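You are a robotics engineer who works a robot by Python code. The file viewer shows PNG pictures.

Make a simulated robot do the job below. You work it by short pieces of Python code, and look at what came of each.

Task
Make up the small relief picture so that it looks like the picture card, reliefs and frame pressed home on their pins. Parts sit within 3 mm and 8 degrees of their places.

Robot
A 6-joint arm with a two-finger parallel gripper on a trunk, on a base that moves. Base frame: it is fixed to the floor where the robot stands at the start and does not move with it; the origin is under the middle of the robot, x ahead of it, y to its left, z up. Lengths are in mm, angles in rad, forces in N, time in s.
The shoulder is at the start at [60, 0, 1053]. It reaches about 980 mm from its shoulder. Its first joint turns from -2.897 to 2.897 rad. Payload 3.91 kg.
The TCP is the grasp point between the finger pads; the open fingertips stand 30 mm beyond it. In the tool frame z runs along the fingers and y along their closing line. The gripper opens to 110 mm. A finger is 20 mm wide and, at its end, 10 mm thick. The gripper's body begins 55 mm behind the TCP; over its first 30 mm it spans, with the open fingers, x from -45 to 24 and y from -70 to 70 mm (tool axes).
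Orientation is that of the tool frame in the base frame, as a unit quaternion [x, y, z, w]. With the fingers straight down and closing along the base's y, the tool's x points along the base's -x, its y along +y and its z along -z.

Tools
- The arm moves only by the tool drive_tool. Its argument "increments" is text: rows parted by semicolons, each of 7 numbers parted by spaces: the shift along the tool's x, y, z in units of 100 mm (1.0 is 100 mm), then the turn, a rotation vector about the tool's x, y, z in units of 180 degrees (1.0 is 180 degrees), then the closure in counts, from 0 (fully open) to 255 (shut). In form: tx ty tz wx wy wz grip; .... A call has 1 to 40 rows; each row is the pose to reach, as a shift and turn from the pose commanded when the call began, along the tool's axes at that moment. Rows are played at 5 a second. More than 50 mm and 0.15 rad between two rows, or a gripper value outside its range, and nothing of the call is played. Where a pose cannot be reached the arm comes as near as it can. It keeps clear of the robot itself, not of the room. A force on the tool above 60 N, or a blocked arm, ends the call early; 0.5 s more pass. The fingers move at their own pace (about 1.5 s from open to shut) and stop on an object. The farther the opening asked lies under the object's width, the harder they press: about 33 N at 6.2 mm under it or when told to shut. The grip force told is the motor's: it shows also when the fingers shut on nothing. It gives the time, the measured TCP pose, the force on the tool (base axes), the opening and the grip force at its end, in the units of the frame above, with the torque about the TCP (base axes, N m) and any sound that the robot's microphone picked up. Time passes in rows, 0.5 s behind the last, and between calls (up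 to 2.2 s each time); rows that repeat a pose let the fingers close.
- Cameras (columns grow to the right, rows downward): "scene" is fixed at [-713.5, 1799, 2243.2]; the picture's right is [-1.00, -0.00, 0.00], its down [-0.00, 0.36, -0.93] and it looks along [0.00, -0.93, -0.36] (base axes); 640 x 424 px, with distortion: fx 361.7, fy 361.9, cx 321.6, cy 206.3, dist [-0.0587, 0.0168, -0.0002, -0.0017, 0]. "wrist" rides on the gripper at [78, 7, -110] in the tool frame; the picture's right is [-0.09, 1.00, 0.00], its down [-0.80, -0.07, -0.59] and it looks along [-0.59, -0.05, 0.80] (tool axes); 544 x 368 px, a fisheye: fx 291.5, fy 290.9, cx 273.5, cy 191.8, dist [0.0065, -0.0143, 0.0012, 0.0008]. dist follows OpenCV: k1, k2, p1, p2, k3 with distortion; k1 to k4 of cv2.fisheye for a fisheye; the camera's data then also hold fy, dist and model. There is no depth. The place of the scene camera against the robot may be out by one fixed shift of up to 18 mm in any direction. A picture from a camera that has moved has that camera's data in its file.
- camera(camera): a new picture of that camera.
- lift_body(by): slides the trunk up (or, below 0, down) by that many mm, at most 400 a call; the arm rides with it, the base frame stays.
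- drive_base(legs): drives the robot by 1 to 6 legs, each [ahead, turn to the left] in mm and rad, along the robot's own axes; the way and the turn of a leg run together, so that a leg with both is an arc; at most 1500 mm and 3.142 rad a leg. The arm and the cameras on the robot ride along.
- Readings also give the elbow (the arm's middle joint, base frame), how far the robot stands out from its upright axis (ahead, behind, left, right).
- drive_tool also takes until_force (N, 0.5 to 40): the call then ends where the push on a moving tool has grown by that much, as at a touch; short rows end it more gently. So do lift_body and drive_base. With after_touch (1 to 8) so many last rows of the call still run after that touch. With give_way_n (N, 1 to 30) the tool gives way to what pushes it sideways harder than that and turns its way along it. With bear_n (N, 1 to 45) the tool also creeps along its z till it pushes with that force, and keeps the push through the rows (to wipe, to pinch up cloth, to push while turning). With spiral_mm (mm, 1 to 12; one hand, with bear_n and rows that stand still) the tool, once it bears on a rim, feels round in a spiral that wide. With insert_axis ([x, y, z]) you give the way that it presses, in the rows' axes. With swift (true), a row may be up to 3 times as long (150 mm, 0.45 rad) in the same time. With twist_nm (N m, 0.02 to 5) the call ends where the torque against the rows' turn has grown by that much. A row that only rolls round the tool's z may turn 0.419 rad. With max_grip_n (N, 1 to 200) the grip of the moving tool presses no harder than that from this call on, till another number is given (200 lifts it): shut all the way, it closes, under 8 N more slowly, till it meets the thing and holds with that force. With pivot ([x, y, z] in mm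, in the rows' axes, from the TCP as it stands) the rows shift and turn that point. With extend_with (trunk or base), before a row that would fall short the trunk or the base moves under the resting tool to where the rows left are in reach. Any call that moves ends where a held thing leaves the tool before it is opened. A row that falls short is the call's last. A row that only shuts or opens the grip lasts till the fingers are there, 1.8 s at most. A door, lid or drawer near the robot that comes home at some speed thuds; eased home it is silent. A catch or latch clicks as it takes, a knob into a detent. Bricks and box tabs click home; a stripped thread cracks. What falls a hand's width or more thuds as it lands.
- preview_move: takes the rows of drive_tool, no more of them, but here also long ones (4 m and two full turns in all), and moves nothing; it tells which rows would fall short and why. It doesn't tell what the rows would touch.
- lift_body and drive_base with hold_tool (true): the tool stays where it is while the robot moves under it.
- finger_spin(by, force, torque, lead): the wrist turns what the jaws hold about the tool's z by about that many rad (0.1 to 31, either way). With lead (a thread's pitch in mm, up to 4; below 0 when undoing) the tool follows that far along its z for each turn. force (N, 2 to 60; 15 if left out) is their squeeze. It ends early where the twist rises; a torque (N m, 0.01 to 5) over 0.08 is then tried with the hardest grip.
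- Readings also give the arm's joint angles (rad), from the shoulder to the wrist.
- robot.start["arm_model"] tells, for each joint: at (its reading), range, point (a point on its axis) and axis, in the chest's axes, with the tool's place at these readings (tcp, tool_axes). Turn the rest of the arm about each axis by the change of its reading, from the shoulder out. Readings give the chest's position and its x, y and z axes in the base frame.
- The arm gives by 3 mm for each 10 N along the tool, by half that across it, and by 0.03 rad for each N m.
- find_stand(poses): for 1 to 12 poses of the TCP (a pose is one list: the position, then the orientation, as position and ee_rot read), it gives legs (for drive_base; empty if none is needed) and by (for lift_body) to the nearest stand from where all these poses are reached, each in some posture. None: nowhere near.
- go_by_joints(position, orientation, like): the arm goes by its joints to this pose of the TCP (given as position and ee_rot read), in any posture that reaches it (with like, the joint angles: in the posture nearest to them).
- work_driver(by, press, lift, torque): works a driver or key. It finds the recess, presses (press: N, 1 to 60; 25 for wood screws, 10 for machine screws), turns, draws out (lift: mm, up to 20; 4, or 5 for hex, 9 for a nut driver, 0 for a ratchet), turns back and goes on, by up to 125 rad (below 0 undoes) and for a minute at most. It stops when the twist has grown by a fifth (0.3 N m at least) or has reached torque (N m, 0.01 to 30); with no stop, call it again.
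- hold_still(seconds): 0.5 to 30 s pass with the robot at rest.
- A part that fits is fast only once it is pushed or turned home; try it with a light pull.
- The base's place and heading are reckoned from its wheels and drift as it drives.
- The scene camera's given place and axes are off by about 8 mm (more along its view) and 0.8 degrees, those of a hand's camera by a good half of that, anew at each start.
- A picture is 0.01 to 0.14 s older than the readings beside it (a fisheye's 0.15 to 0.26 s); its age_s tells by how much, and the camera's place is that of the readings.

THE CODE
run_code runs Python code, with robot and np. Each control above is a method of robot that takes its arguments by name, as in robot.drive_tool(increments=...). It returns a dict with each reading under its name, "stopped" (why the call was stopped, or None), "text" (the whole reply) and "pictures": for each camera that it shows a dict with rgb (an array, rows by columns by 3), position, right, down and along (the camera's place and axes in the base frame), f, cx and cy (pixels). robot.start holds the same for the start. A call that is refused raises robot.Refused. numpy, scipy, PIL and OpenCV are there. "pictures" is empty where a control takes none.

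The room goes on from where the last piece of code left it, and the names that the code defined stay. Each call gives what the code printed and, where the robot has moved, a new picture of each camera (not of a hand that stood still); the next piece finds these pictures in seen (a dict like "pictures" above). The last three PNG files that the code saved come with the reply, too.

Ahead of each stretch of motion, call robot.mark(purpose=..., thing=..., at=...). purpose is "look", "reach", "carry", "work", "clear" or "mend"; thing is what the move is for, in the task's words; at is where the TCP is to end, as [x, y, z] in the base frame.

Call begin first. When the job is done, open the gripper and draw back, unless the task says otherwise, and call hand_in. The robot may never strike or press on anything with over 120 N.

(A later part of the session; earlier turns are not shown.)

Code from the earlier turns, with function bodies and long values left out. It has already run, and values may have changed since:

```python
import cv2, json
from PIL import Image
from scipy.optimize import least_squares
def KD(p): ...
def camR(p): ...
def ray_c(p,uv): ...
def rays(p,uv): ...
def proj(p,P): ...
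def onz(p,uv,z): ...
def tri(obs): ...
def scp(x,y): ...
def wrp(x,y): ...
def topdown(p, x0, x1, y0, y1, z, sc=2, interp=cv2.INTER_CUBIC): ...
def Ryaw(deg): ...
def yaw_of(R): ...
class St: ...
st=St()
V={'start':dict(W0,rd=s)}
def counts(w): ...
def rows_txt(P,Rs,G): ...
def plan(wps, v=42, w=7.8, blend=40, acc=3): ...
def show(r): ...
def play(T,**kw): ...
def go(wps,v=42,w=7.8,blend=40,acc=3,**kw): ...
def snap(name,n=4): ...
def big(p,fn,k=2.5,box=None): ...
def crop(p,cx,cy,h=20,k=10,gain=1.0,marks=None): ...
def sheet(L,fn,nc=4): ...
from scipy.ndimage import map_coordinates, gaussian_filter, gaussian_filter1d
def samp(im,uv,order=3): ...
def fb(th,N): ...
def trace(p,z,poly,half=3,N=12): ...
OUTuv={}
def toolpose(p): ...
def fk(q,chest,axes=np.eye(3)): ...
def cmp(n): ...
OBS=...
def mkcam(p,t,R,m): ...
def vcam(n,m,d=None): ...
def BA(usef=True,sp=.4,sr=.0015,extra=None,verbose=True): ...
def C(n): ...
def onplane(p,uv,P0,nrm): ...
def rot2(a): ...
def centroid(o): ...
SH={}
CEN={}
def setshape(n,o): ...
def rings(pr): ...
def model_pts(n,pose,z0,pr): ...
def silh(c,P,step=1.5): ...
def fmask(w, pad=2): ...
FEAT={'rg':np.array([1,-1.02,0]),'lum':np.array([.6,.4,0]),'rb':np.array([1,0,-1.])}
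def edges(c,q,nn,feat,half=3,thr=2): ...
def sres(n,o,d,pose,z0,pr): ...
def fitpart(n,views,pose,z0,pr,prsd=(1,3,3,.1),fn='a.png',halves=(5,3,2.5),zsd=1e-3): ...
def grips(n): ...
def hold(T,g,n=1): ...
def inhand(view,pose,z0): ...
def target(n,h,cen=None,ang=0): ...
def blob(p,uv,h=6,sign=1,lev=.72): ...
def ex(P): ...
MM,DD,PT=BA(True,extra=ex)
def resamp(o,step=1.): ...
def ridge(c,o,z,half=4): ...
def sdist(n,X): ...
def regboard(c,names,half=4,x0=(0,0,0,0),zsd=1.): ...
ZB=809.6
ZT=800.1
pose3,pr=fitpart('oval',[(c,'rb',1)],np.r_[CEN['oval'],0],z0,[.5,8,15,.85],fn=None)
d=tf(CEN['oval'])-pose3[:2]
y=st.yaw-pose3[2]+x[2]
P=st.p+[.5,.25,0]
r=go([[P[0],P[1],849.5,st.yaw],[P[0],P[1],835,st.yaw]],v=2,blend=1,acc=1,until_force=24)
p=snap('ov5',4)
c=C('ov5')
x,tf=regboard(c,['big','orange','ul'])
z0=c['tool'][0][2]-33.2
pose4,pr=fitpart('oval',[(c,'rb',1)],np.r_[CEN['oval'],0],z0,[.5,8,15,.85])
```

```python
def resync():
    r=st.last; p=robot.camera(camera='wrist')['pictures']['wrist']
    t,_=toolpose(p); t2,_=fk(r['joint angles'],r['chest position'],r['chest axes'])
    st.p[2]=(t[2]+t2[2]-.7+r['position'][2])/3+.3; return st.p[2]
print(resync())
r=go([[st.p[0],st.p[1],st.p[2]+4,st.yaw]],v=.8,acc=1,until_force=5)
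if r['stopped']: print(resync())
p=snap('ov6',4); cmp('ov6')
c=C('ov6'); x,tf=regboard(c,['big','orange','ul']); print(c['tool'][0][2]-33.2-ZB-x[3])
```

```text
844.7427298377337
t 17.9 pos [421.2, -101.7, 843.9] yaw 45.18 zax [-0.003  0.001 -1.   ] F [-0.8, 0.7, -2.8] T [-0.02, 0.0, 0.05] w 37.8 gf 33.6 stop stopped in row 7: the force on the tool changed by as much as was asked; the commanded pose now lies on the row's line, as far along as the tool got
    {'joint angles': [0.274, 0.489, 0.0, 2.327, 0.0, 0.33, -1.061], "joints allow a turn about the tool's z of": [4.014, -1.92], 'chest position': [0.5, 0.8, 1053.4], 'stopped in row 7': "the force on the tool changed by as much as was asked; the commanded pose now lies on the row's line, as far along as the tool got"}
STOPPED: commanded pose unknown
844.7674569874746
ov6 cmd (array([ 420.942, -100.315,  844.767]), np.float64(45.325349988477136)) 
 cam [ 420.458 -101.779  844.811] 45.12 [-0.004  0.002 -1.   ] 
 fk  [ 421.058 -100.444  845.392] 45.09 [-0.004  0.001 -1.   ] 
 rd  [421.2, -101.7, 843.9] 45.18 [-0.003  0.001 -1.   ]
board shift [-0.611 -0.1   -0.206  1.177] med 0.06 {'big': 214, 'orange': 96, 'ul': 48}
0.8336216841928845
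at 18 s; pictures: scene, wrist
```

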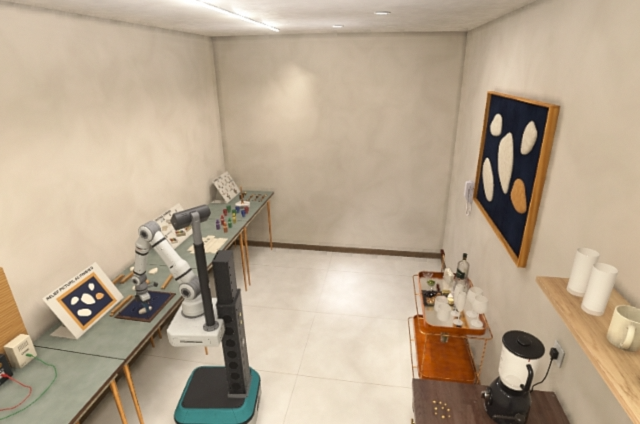

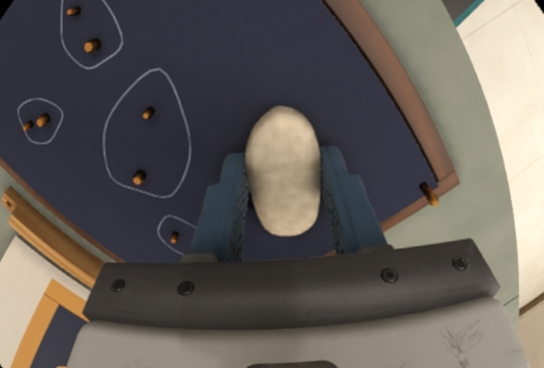

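```python
piv=np.array([455,-165.])
RP={n:[] for n in SH}
def addridges(v,names,regnames,**kw):
    c=C(v); x,tf=regboard(c,regnames,**kw)
    for n in names:
        e=ridge(c,tf(resamp(SH[n],.5)+CEN[n]),ZB+x[3],3)
        if len(e): RP[n].append((onz(c,e,ZB+x[3])[:,:2]-piv-x[:2])@rot2(x[2])+piv)
addridges('b1',list(SH),['oval','big','orange'])
for v in ('ov3','ov4','ov5'): addridges(v,['big','orange','ul','ur'],['big','orange'])
def refit(n,N=16):
    X=np.vstack(RP[n])-CEN[n]; th=np.arctan2(X[:,1],X[:,0]); r=np.linalg.norm(X,axis=1); w=np.ones(len(r))
    o=resamp(SH[n]); B0=fb(np.arctan2(o[:,1],o[:,0]),N); reg=np.diag(np.r_[0,np.repeat(np.arange(1,N+1),2)**2*.02])
    for i in range(5):
        co=np.linalg.lstsq(np.r_[fb(th,N)*w[:,None],B0*.05,reg],np.r_[r*w,np.linalg.norm(o,axis=1)*.05,np.zeros(2*N+1)],rcond=None)[0]
        w=1/np.sqrt(1+((fb(th,N)@co-r)/.25)**2)
    t=np.linspace(-np.pi,np.pi,240,endpoint=False); rr=fb(t,N)@co; setshape(n,CEN[n]+np.c_[rr*np.cos(t),rr*np.sin(t)])
td=topdown(C('ov3'),380,540,-280,-70,ZB,7)
for n in ('big','orange','ul','ur'):
    refit(n); print(n,CEN[n])
    for x_,y_ in np.vstack(RP[n]): cv2.circle(td,(int(round((-70-y_)*7)),int(round((540-x_)*7))),1,(255,0,0),-1)
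    for x_,y_ in resamp(SH[n])+CEN[n]: cv2.circle(td,(int(round((-70-y_)*7)),int(round((540-x_)*7))),1,(0,255,0),-1)
Image.fromarray(td).save('b.png')
def blobcont(c,uv,feat='rg',thr=None):
    f=gaussian_filter(c['rgb'].astype(float)@FEAT[feat],.7); k=4
    F=cv2.resize(f,None,fx=k,fy=k,interpolation=cv2.INTER_CUBIC); thr=f[int(uv[1]),int(uv[0])]*.35 if thr is None else thr
    fm=cv2.resize(fmask(c['rd']['width'],0),None,fx=k,fy=k,interpolation=cv2.INTER_NEAREST)
    n,lab=cv2.connectedComponents(((F>thr)&(fm==0)).astype(np.uint8)); m=(lab==lab[int(uv[1]*k),int(uv[0]*k)]).astype(np.uint8)
    e=(max(cv2.findContours(m,cv2.RETR_EXTERNAL,cv2.CHAIN_APPROX_NONE)[0],key=len)[::4,0]+.5)/k-.5
    return e[(e[:,0]>2)&(e[:,0]<541)&(e[:,1]>2)&(samp(fmask(c['rd']['width']).astype(float),e,1)<.01)]
def search(names,c,uv,pr=(.6,8.5,14.5,.88),**kw):
    e=blobcont(c,uv,**kw); d=rays(c,e); c0=onz(c,uv,ZT+8)[0,:2]; out=[]
    for n in names:
        for a in range(-180,180,20):
            sol=least_squares(lambda x:sres(n,np.array(c['position']),d,x,ZT,pr),np.r_[c0,a],loss='soft_l1',f_scale=.7,max_nfev=30)
            x=sol.x; x[2]=(x[2]+180)%360-180
            if not any(o[1]==n and abs(o[2][2]-x[2])<5 for o in out): out.append((np.sqrt(np.mean(sol.fun**2)),n,x))
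    out.sort(key=lambda o:o[0])
    for o in out[:4]: print('  %.2f'%o[0],o[1],o[2])
    return out[0]
o=search(['orange'],C('ov1'),(104,236),thr=14)
poseO,pr=fitpart('orange',[(C('ov1'),'rg',1),(C('ov2'),'rg',.5)],o[2],ZT,[.6,8.5,14.5,.88],prsd=(.2,3,3,.1))
o=search(['big'],C('b1'),(50,273))
poseB,pr=fitpart('big',[(C('b1'),'rg',1),(C('ov1'),'rg',1)],o[2],ZT,[.6,8.5,14.5,.88],prsd=(.2,3,3,.1),fn='c.png')
grips('orange');grips('ul');grips('ur')
```

```text
board shift [ 0.01  -0.007 -0.01  -0.05 ] med 0.07 {'oval': 189, 'big': 211, 'orange': 135}
board shift [ 0.181  0.086 -0.07  -0.27 ] med 0.07 {'big': 214, 'orange': 90}
board shift [-0.376  0.741 -0.146  0.25 ] med 0.07 {'big': 214, 'orange': 96}
board shift [-0.615 -0.058 -0.244  1.134] med 0.06 {'big': 214, 'orange': 96}
big [ 460.966 -168.851]
orange [ 421.691 -232.532]
ul [ 510.172 -111.285]
ur [ 492.589 -242.54 ]
  0.41 orange [ 575.09  -439.731 -107.421]
  2.66 orange [ 574.178 -438.32    52.175]
  4.83 orange [ 578.407 -437.772  164.37 ]
  5.23 orange [ 574.113 -442.768  -27.136]
orange pose [ 574.82  -439.746 -107.69 ] prof [ 0.142  7.932 18.275  0.422] z 800.10 rms 0.85 n [75, 41]
  1.27 big [ 589.759 -593.478   58.409]
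  4.28 big [ 590.25  -591.979 -128.437]
big pose [ 589.08  -593.138   58.39 ] prof [ 1.154  7.193 15.856  0.71 ] z 800.10 rms 0.77 n [64, 54]
orange 44 w 38.2 mid 1.0 contacts [ 8. 13. -1.  5.]
orange 48 w 37.5 mid 0.5 contacts [ 8. 13. -1.  4.]
orange 52 w 36.8 mid 0.1 contacts [ 7. 14. -1.  4.]
orange 56 w 36.2 mid -0.4 contacts [ 4. 14. -1.  4.]
orange 60 w 35.7 mid -0.7 contacts [ 1. 12. -1.  4.]
orange 64 w 35.5 mid -0.9 contacts [ 2.  8. -1.  5.]
orange 68 w 35.5 mid -1.0 contacts [-6.  6. -1.  5.]
orange 72 w 35.8 mid -1.0 contacts [-5. -1. -1.  6.]
orange 76 w 36.1 mid -0.9 contacts [-6. -0. -1.  7.]
orange 80 w 36.6 mid -1.0 contacts [-7. -0. -0.  8.]
orange 84 w 37.2 mid -1.0 contacts [-9. -0.  2.  9.]
orange 88 w 38.0 mid -1.0 contacts [-11.  -2.   3.  10.]
ul 76 w 32.7 mid -1.0 contacts [ 2. 15. -6. -0.]
ul 80 w 32.2 mid -1.1 contacts [ 2.  5. -6. -1.]
ul 84 w 31.7 mid -1.1 contacts [ 3.  6. -6.  1.]
ul 88 w 31.2 mid -1.2 contacts [-2.  7. -6.  2.]
ul 92 w 31.3 mid -1.1 contacts [-10.  -1.  -2.   2.]
ul 96 w 31.9 mid -0.8 contacts [-15.  -7.  -3.   2.]
ul 100 w 32.6 mid -0.4 contacts [-15.  -7.  -3.   1.]
ul 104 w 33.4 mid 0.1 contacts [-15. -10.  -3.   1.]
ur 108 w 33.6 mid -1.2 contacts [ 2.  8. -8. -3.]
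ur 112 w 32.9 mid -1.1 contacts [ 0.  8. -9. -2.]
ur 116 w 32.2 mid -1.1 contacts [ 1.  7. -8. -1.]
ur 120 w 31.8 mid -1.0 contacts [-7.  6. -7. -0.]
ur 124 w 31.9 mid -0.8 contacts [-7. -4. -6.  1.]
ur 128 w 32.1 mid -0.5 contacts [-7. -3. -5.  1.]
ur 132 w 32.3 mid -0.3 contacts [-7. -2. -5.  1.]
ur 136 w 32.5 mid -0.1 contacts [-7. -2. -4.  1.]
ur 140 w 32.7 mid 0.1 contacts [-6. -2. -4.  1.]
ur 144 w 32.9 mid 0.3 contacts [-6. -2. -4.  1.]
ur 148 w 33.0 mid 0.5 contacts [-6. -1. -4.  1.]
ur 152 w 33.1 mid 0.7 contacts [-5. -1. -4.  1.]
ur 156 w 33.2 mid 0.9 contacts [-8. -1. -4.  2.]
ur 160 w 33.5 mid 1.1 contacts [-9. -1. -4.  2.]
ur 164 w 33.9 mid 1.3 contacts [-9. -5. -4.  3.]
at 18 s; pictures: b.png, a.png, c.png
```

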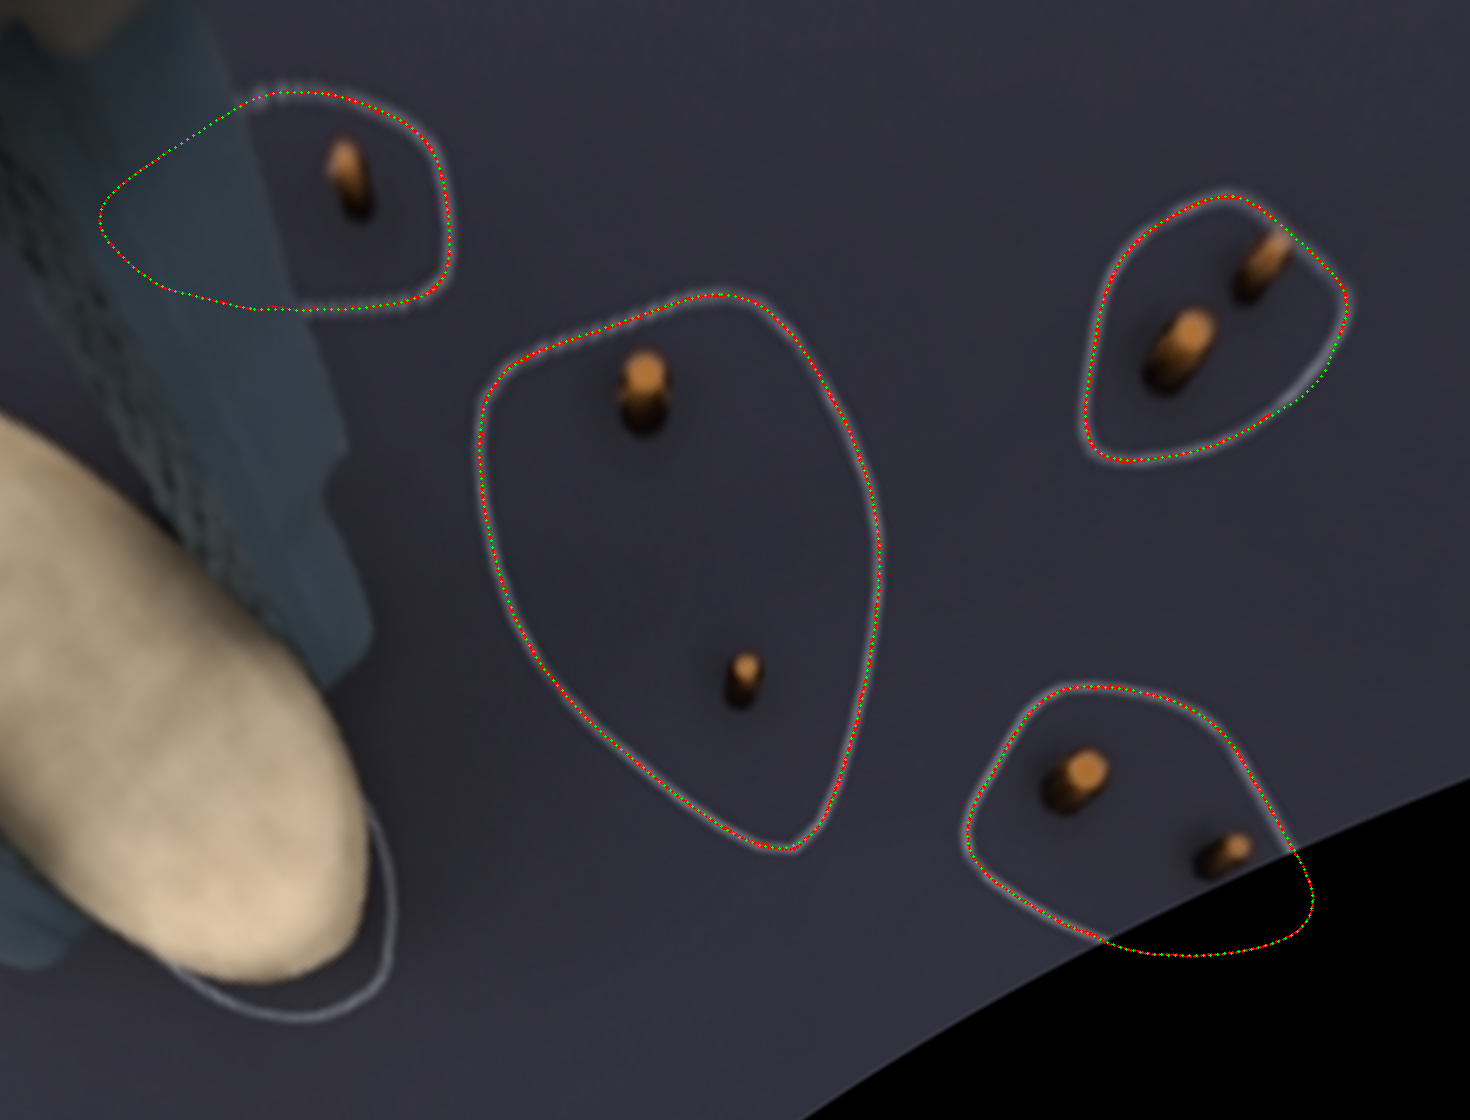

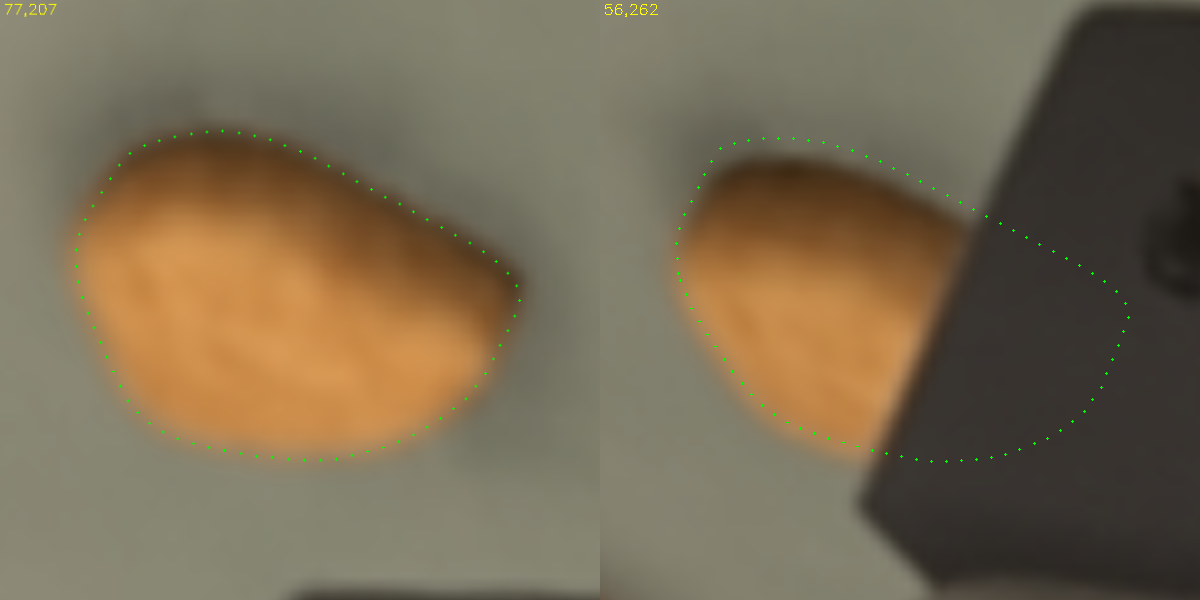

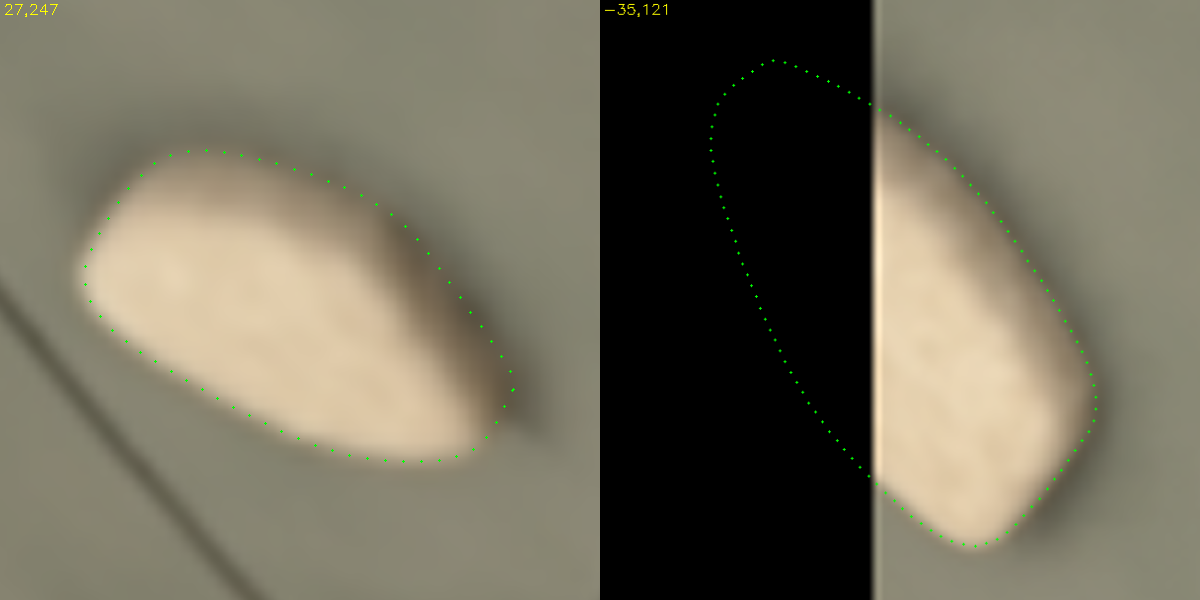

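```python
def release(w,thing,up=0):
    robot.mark(purpose='clear',thing=thing,at=[float(v) for v in st.p])
    return play(np.array([np.r_[st.p,st.yaw,counts(w)]]))
release(56,'oval relief')
gy=67+poseO[2]; g=poseO[:2]+rot2(gy)@[1,-1]
robot.mark(purpose='reach',thing='orange relief',at=[g[0],g[1],833.5])
r=go([[st.p[0],st.p[1],900,st.yaw],[g[0],g[1],900,gy],[g[0],g[1],875,gy]],blend=35)
p=snap('or1',8); cmp('or1'); big(p,'b.png')
poseO,pr=fitpart('orange',[(C('or1'),'rg',1)],poseO,ZT,[.6,8.5,14.5,.88],prsd=(.5,3,3,.1),halves=(7,4,2.5))
```

```text
t 18.7 pos [421.2, -99.9, 845.8] yaw 45.18 zax [-0.005  0.002 -1.   ] F [-0.1, -0.9, 0.3] T [-0.02, 0.01, 0.0] w 56.0 gf 0.0 stop None
    {'mean force': [-1.0, -0.37, -1.77], 'joint angles': [0.271, 0.487, 0.0, 2.325, 0.0, 0.333, -1.059], "joints allow a turn about the tool's z of": [4.014, -1.92], 'chest position': [0.5, 0.8, 1053.4]}
t 22.4 pos [574.7, -441.9, 874.0] yaw -40.75 zax [ 0.002 -0.001 -1.   ] F [-1.1, -0.1, -0.2] T [-0.04, 0.01, 0.0] w 56.0 gf 0.1 stop None
    {'joint angles': [0.709, 0.955, 0.0, 1.201, 0.0, 0.984, 0.002], "joints allow a turn about the tool's z of": [2.967, -2.967], 'chest position': [0.5, 0.8, 1053.4]}
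or1 cmd (array([ 574.927, -441.156,  875.   ]), np.float64(-40.69003526677572)) 
 cam [ 573.945 -441.501  875.678] -40.75 [ 0.003 -0.002 -1.   ] 
 fk  [ 575.179 -440.576  875.877] -40.73 [ 0.001 -0.001 -1.   ] 
 rd  [574.7, -441.9, 874.0] -40.75 [ 0.002 -0.001 -1.   ]
orange pose [ 573.604 -438.099 -106.593] prof [ 0.539  8.798 13.019  0.855] z 800.10 rms 0.11 n [143]
at 22 s; pictures: scene, wrist, b.png, a.png
```

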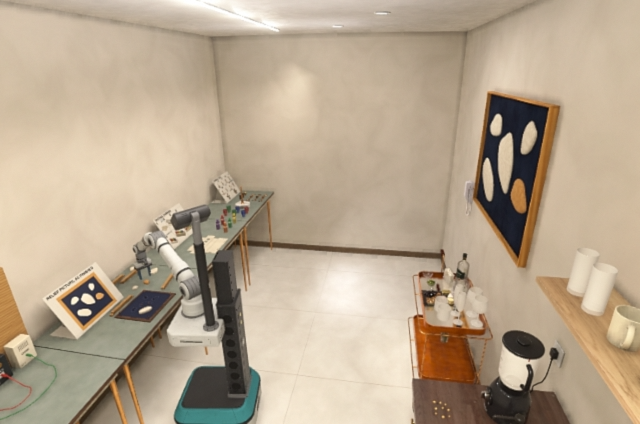

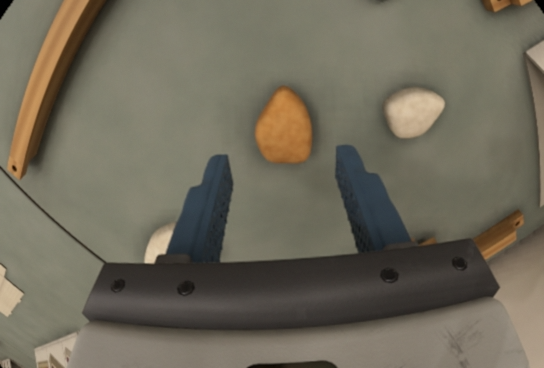

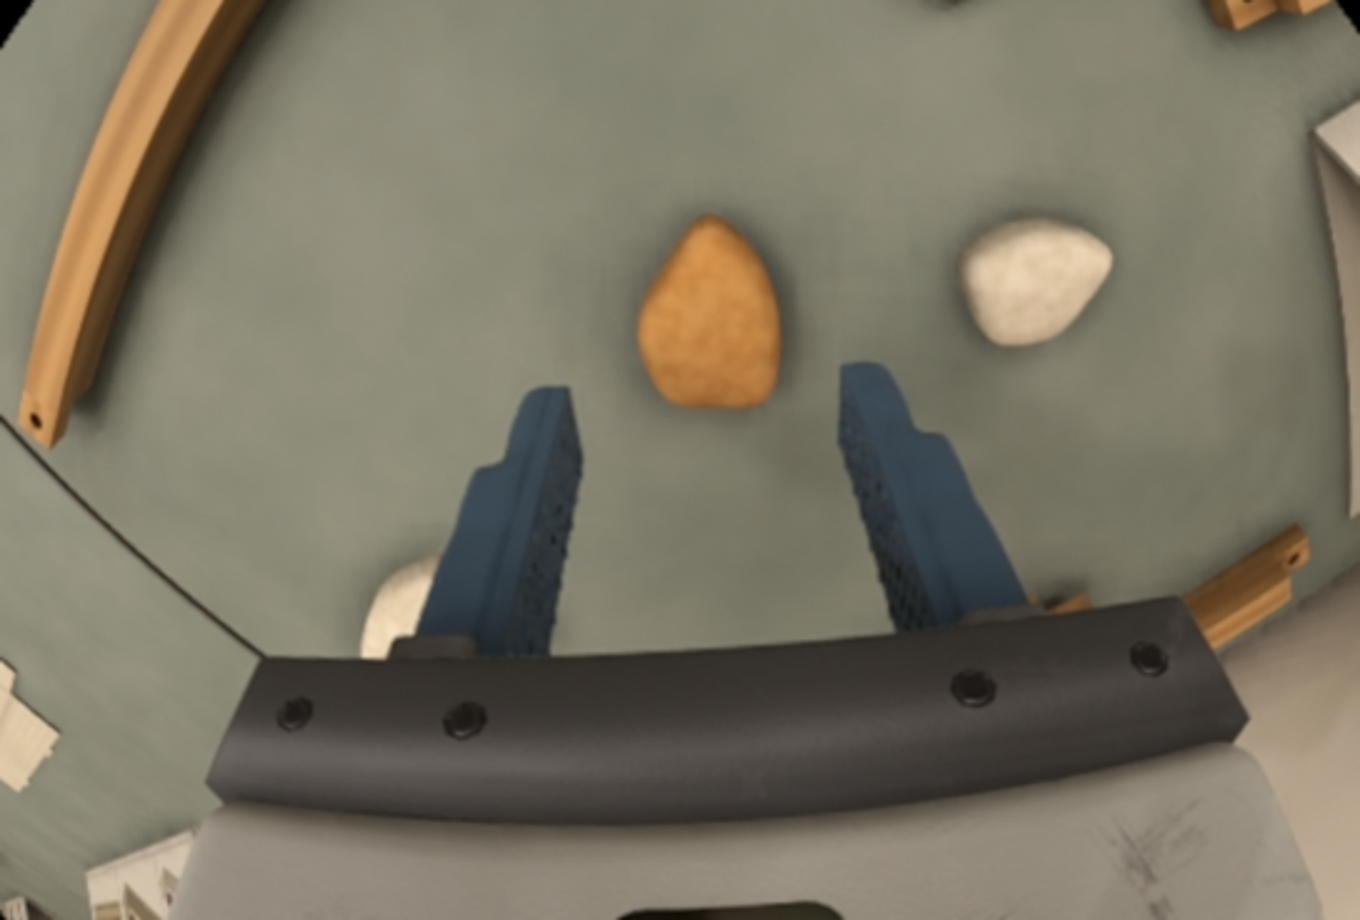

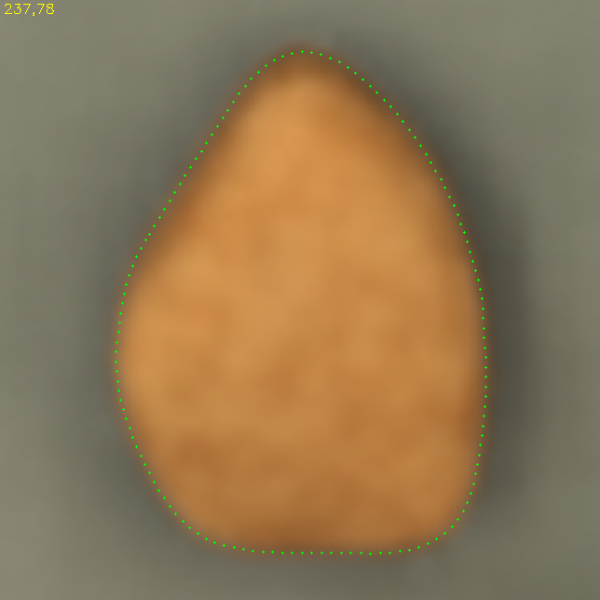

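```python
PR0=[.55,8.7,14,.88]
def grasp(n,pose,view,ay,off,wclose,name,z=833.2):
    t,R=C(view)['tool']; gy=ay+pose[2]; gy=st.yaw+(gy-st.yaw+180)%360-180; g=pose[:2]+rot2(gy)@off+(st.p[:2]-t[:2])*.6
    r=play(hold(plan([[g[0],g[1],z,gy]],v=20,acc=2),counts(wclose)))
    snap(name,6); cmp(name)
    ps,pr=fitpart(n,[(C(name),'rg',1)],pose,ZT,PR0,prsd=(.5,3,3,.1),fn='c.png')
    return inhand(name,ps,ZT)
def hover_check(n,name,H,regn,ang=0,cen=None,**kw):
    c=C(name); x,tf=regboard(c,regn,**kw); z0=c['tool'][0][2]-H['dz']; t,R=c['tool']; y=yaw_of(R)
    ps,pr=fitpart(n,[(c,'rb',1)],np.r_[t[:2]+rot2(y)@H['off'],y-H['dy']],z0,PR0,prsd=(.5,3,3,.1))
    d=tf(CEN[n])-ps[:2]; da=(x[2]-ps[2]+180)%360-180; gap=z0-ZB-x[3]
    print('to go: xy',d,'(along,across)',rot2(-y)@d,'turn %.2f'%da,'gap %.2f'%gap); return d,da,gap
H=grasp('orange',poseO,'or1',67,[1,-1],25,'or2'); tg=target('orange',H); print(H,tg)
assert st.last['width']>33 and st.last['grip_force']>25
robot.mark(purpose='carry',thing='orange relief',at=list(tg[:3]))
r=go([[st.p[0],st.p[1],885,st.yaw],[tg[0],tg[1],885,tg[3]-4],[tg[0],tg[1],tg[2]+17,tg[3]]],blend=30)
p=snap('or3',8); cmp('or3'); big(p,'b.png')
d,da,gap=hover_check('orange','or3',H,['big','orange','ur'])
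```

```text
t 24.3 pos [574.4, -438.7, 833.0] yaw -39.62 zax [ 0.001  0.002 -1.   ] F [0.8, 0.0, 0.0] T [0.01, 0.0, 0.01] w 35.2 gf 33.1 stop None
    {'joint angles': [0.707, 1.011, 0.0, 1.213, 0.0, 0.916, -0.016], "joints allow a turn about the tool's z of": [2.967, -2.967], 'chest position': [0.5, 0.8, 1053.4]}
or2 cmd (array([ 574.326, -439.299,  833.2  ]), np.float64(-39.59277651912163)) 
 cam [ 574.155 -439.186  833.571] -39.70 [ 0.002 -0.001 -1.   ] 
 fk  [ 574.65  -438.326  834.042] -39.59 [ 0.001 -0.001 -1.   ] 
 rd  [574.4, -438.7, 833.0] -39.62 [ 0.001  0.002 -1.   ]
orange pose [ 574.593 -438.19  -106.684] prof [ 0.348  8.332 13.366  0.914] z 800.10 rms 0.11 n [117]
{'off': array([-0.3  ,  1.046]), 'dy': np.float64(66.98323383378502), 'dz': np.float64(33.47076563111557)} [ 422.771 -232.665  843.071   66.983]
t 28.3 pos [421.9, -232.7, 862.4] yaw 66.84 zax [-0.001  0.002 -1.   ] F [-0.5, 0.3, -0.7] T [0.02, 0.02, 0.01] w 35.2 gf 33.2 stop None
    {'joint angles': [0.572, 0.52, 0.0, 2.161, 0.002, 0.461, -1.742], "joints allow a turn about the tool's z of": [4.712, -1.222], 'chest position': [0.5, 0.8, 1053.4]}
or3 cmd (array([ 422.771, -232.665,  860.071]), np.float64(66.98323383378502)) 
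 cam [ 420.791 -233.427  862.133] 66.83 [ 0.001  0.    -1.   ] 
 fk  [ 422.005 -231.612  862.213] 66.94 [-0.     0.001 -1.   ] 
 rd  [421.9, -232.7, 862.4] 66.84 [-0.001  0.002 -1.   ]
board shift [-1.178  1.442  0.04   0.435] med 0.09 {'big': 49, 'orange': 13, 'ur': 82}
orange pose [ 419.652 -233.566    0.058] prof [ 0.37   8.465 13.976  0.907] z 828.66 rms 0.09 n [119]
to go: xy [0.909 2.453] (along,across) [2.612 0.13 ] turn -0.02 gap 18.63
at 28 s; pictures: scene, wrist, c.png, b.png, a.png
```

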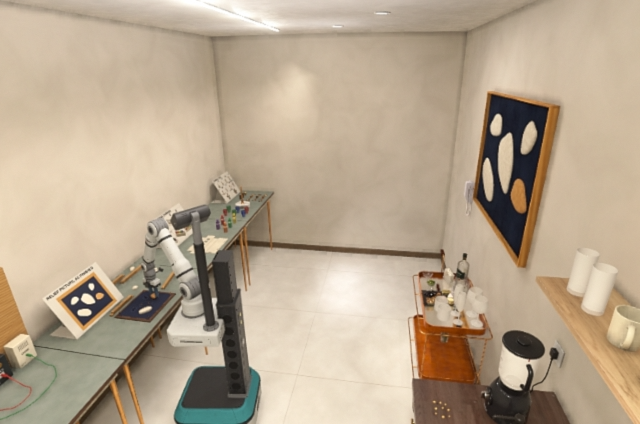

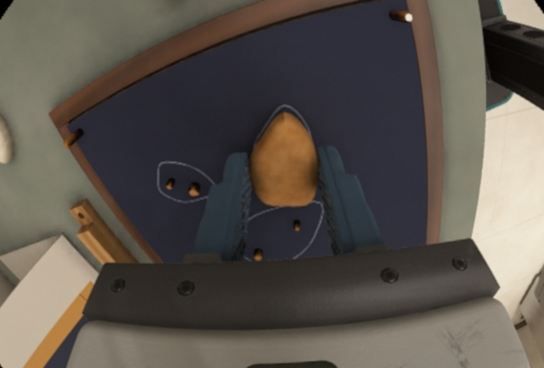

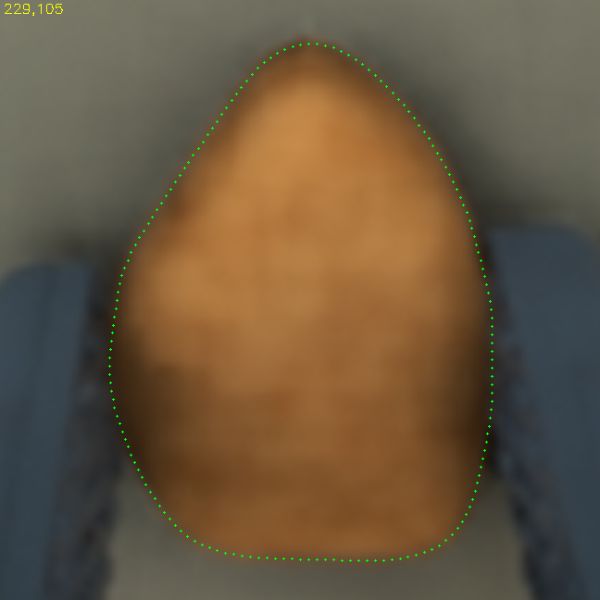

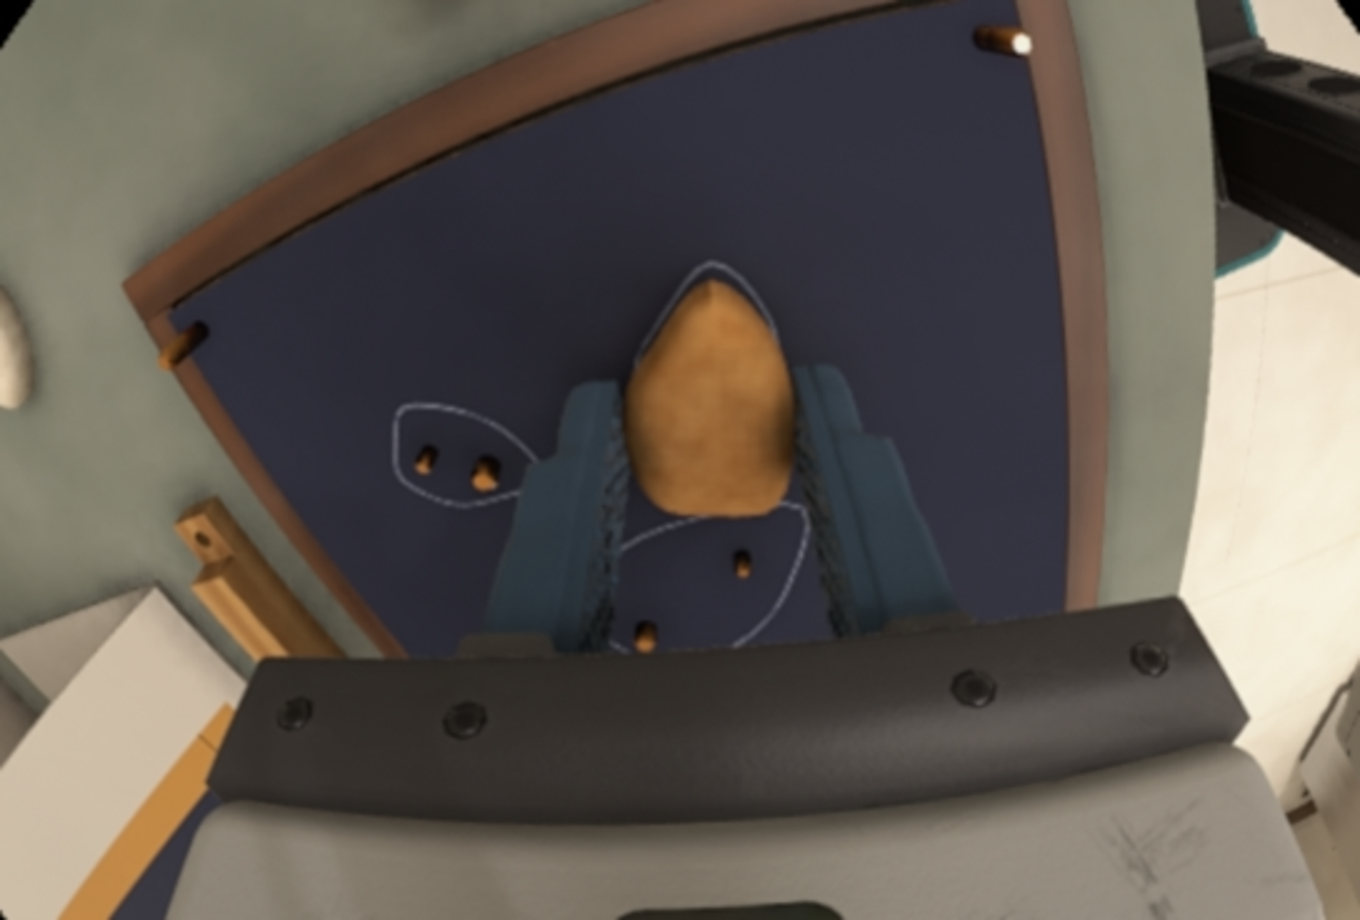

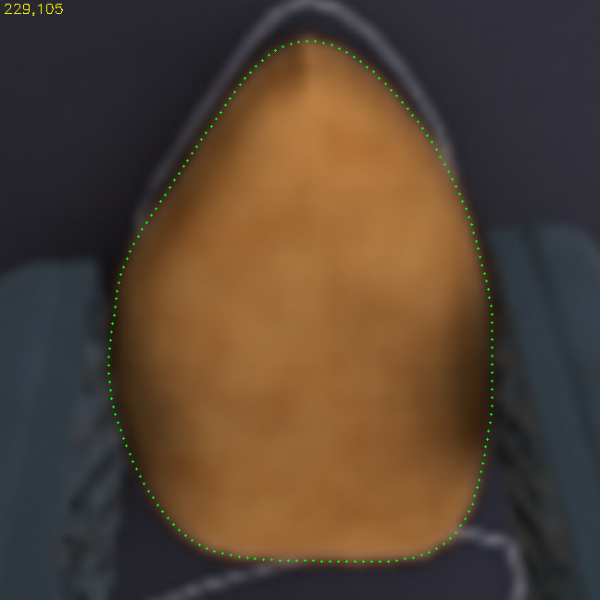

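```python
def lower(d,da,gap,bias=.6,f=6,pin=8):
    P=st.p[:2]+d-rot2(st.yaw)@[bias,0]; y=st.yaw+da; z=st.p[2]-gap
    T=plan([[P[0],P[1],z+pin+3,y],[P[0],P[1],z-1,y]],v=3.5,blend=2,acc=1)
    r=play(T,until_force=f)
    if r['stopped']: resync()
    return r
r=lower(d,da,gap)
p=snap('or4',6); cmp('or4')
d,da,gap=hover_check('orange','or4',H,['big','ur'])
```

```text
t 30.1 pos [422.3, -231.3, 850.3] yaw 66.74 zax [ 0.  0. -1.] F [-1.2, 0.0, -0.1] T [-0.03, -0.01, -0.01] w 35.2 gf 33.8 stop stopped in row 6: the force on the tool changed by as much as was asked; the commanded pose now lies on the row's line, as far along as the tool got
    {'joint angles': [0.569, 0.545, 0.0, 2.162, 0.002, 0.436, -1.737], "joints allow a turn about the tool's z of": [4.712, -1.222], 'chest position': [0.5, 0.8, 1053.4], 'stopped in row 6': "the force on the tool changed by as much as was asked; the commanded pose now lies on the row's line, as far along as the tool got"}
STOPPED: commanded pose unknown
or4 cmd (array([ 423.445, -230.765,  850.752]), np.float64(66.96447049571228)) 
 cam [ 423.318 -231.708  850.483] 66.71 [-0.001  0.002 -1.   ] 
 fk  [ 422.427 -230.363  851.273] 66.82 [-0.001  0.002 -1.   ] 
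 rd  [422.3, -231.3, 850.3] 66.74 [ 0.  0. -1.]
board shift [ 0.909  2.006 -0.221 -0.14 ] med 0.08 {'big': 67, 'ur': 79}
orange pose [ 422.14  -231.665   -0.212] prof [ 0.309  8.823 13.921  0.907] z 817.01 rms 0.11 n [119]
to go: xy [0.2   1.267] (along,across) [1.243 0.317] turn -0.01 gap 7.55
at 30 s; pictures: scene, wrist, a.png
```

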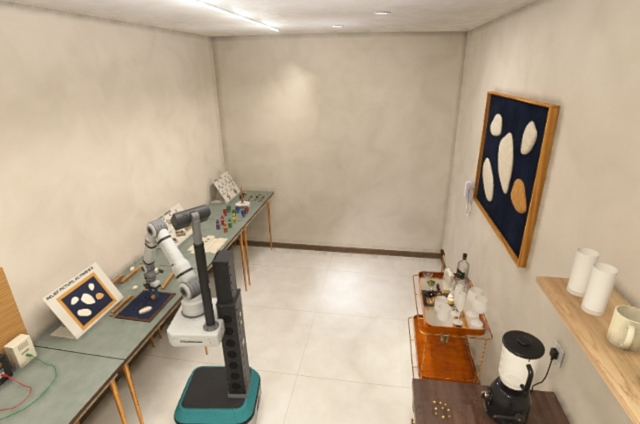

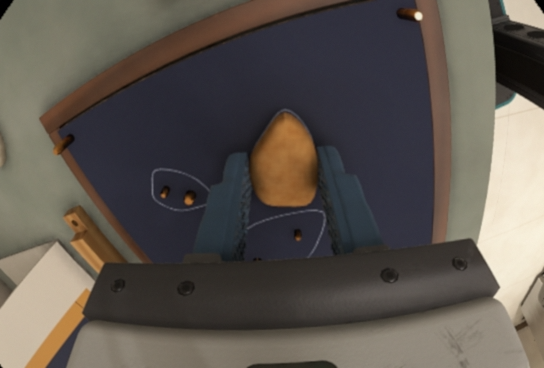

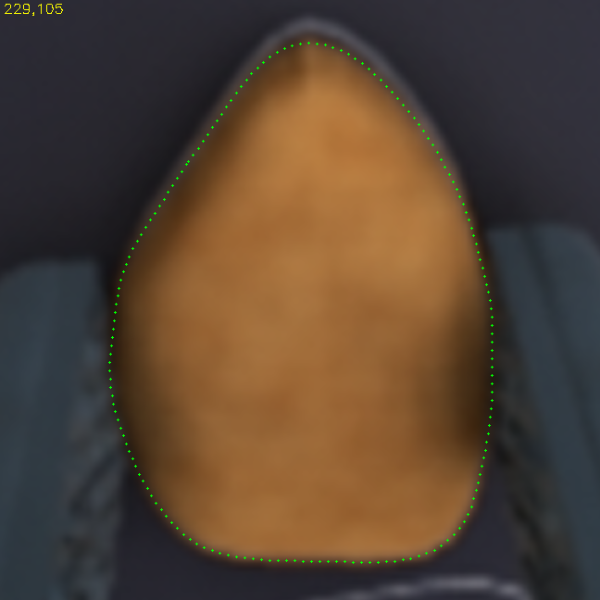

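```python
def press(d,thing,depth=8,f=24,bias=.6,v=2):
    P=st.p[:2]+d-rot2(st.yaw)@[bias,0]; z=st.p[2]
    robot.mark(purpose='work',thing=thing,at=[P[0],P[1],z-depth+1])
    r=go([[P[0],P[1],z-.5,st.yaw],[P[0],P[1],z-depth-f*.3-2,st.yaw]],v=v,blend=1,acc=1,until_force=f)
    if r['stopped']: resync()
    print('sank %.1f'%(z-st.p[2]),'heard',r.get('heard')); return r
def pull():
    z=st.p[2]; r=go([[st.p[0],st.p[1],z+4.5,st.yaw]],v=.9,acc=1,until_force=5)
    if r['stopped']: resync()
    print('rose %.1f'%(st.p[2]-z)); return r
r=press(d,'orange relief')
p=snap('or5',6); cmp('or5')
d,da,gap=hover_check('orange','or5',H,['big','ur'])
```

```text
t 32.5 pos [421.8, -231.0, 845.0] yaw 66.90 zax [-0.002 -0.001 -1.   ] F [-3.4, 0.1, -0.1] T [-0.08, 0.03, 0.01] w 35.2 gf 33.5 stop stopped in row 9: the force on the tool changed by as much as was asked; the commanded pose now lies on the row's line, as far along as the tool got
    {'joint angles': [0.565, 0.559, 0.0, 2.162, -0.003, 0.422, -1.731], "joints allow a turn about the tool's z of": [4.712, -1.222], 'chest position': [0.3, 0.7, 1053.2], 'heard': 'snap', 'stopped in row 9': "the force on the tool changed by as much as was asked; the commanded pose now lies on the row's line, as far along as the tool got"}
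STOPPED: commanded pose unknown
sank 5.5 heard snap
or5 cmd (array([ 423.41 , -230.05 ,  845.255]), np.float64(66.96447049571228)) 
 cam [ 422.016 -230.076  845.406] 66.92 [-0.003  0.    -1.   ] 
 fk  [ 422.979 -229.35   845.16 ] 66.97 [-0.002 -0.    -1.   ] 
 rd  [421.8, -231.0, 845.0] 66.90 [-0.002 -0.001 -1.   ]
board shift [-0.554  3.239  0.271  1.285] med 0.09 {'big': 24, 'ur': 80}
orange pose [ 420.871 -229.943   -0.361] prof [ 0.43   8.556 14.449  0.901] z 811.93 rms 0.10 n [118]
to go: xy [0.586 0.493] (along,across) [ 0.683 -0.346] turn 0.63 gap 1.05
at 32 s; pictures: scene, wrist, a.png
```

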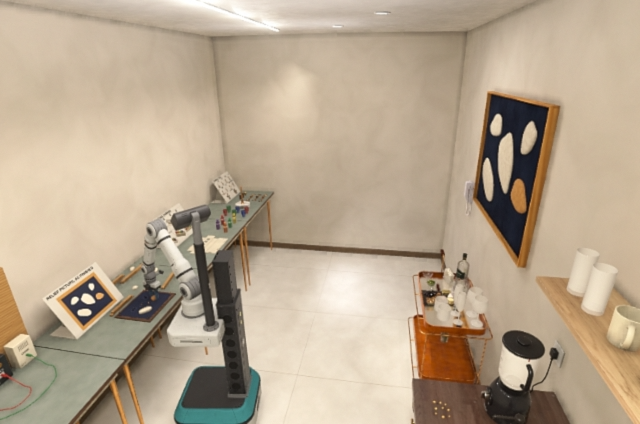

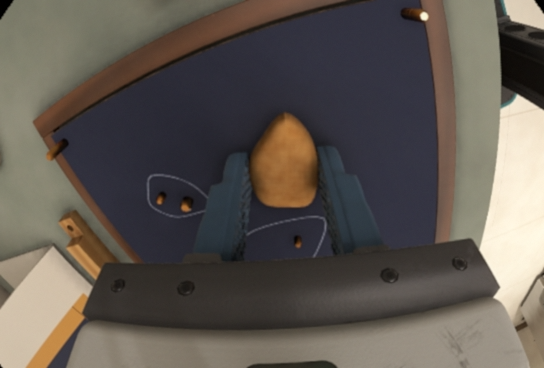

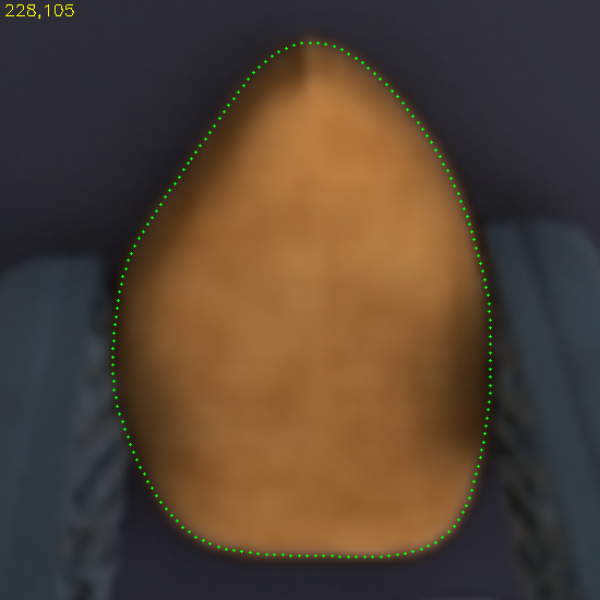

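```python
r=pull()
o=search(['ul','ur'],C('or1'),(414,112))
poseU,pr=fitpart(o[1],[(C('or1'),'rg',1),(C('or2'),'rg',1)],o[2],ZT,PR0,prsd=(.3,3,3,.1))
big(V['or2'],'b.png')
# card corners and strip holes
print('card BR corner',onz(C('or1'),wrp(1316,131),ZT),onz(C('or3'),wrp(155,588),ZT),onz(C('ov3'),wrp(63,559),ZT))
print(tri([(C('or1'),wrp(1316,131)),(C('or3'),wrp(155,588)),(C('ov3'),wrp(63,559))]))
print('s4 hole',tri([(C('or1'),wrp(1250,-1)),(C('or3'),wrp(203,540)),(C('ov3'),wrp(50,477))]))
print('s3 holes',onz(C('or1'),wrp(1294,557),ZT+10),onz(C('ov1'),(17.8,264.8),ZT+10))
print('s2 holes',onz(C('ov1'),(70.8,298.3),ZT+20),onz(C('b1'),(62.4,315.5),ZT+20))
```

```text
t 33.7 pos [421.8, -231.0, 845.0] yaw 66.90 zax [ 0.  0. -1.] F [-0.2, 0.7, 0.4] T [-0.04, 0.05, 0.03] w 35.2 gf 32.9 stop stopped in row 4: the force on the tool changed by as much as was asked; the commanded pose now lies on the row's line, as far along as the tool got
    {'joint angles': [0.565, 0.559, 0.0, 2.162, -0.002, 0.421, -1.733], "joints allow a turn about the tool's z of": [4.712, -1.222], 'chest position': [0.4, 0.8, 1053.4], 'stopped in row 4': "the force on the tool changed by as much as was asked; the commanded pose now lies on the row's line, as far along as the tool got"}
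STOPPED: commanded pose unknown
rose 0.0
  0.58 ur [ 623.716 -365.725  -62.35 ]
  2.25 ur [ 624.642 -365.335   94.95 ]
  2.30 ur [ 623.397 -364.816  146.699]
  2.47 ul [ 624.686 -364.637  -32.991]
ur pose [ 624.192 -365.946  -62.738] prof [ 0.239  7.291 14.486  0.86 ] z 800.10 rms 0.60 n [117, 135]
card BR corner [[ 653.512 -250.436  800.1  ]] [[ 659.22  -253.544  800.1  ]] [[ 659.2   -256.068  800.1  ]]
(array([ 650.749, -254.057,  804.77 ]), [array([0.3, 0.9]), array([1. , 0.4]), array([-0.5, -0.5])])
s4 hole (array([ 598.823, -260.635,  809.16 ]), [array([-0.9, -0.4]), array([-0.4,  0.4]), array([0.2, 0.2])])
s3 holes [[ 819.134 -323.766  810.1  ]] [[ 796.629 -527.678  810.1  ]]
s2 holes [[ 755.227 -422.354  820.1  ]] [[ 711.671 -682.847  820.1  ]]
at 34 s; pictures: scene, wrist, a.png, b.png
```

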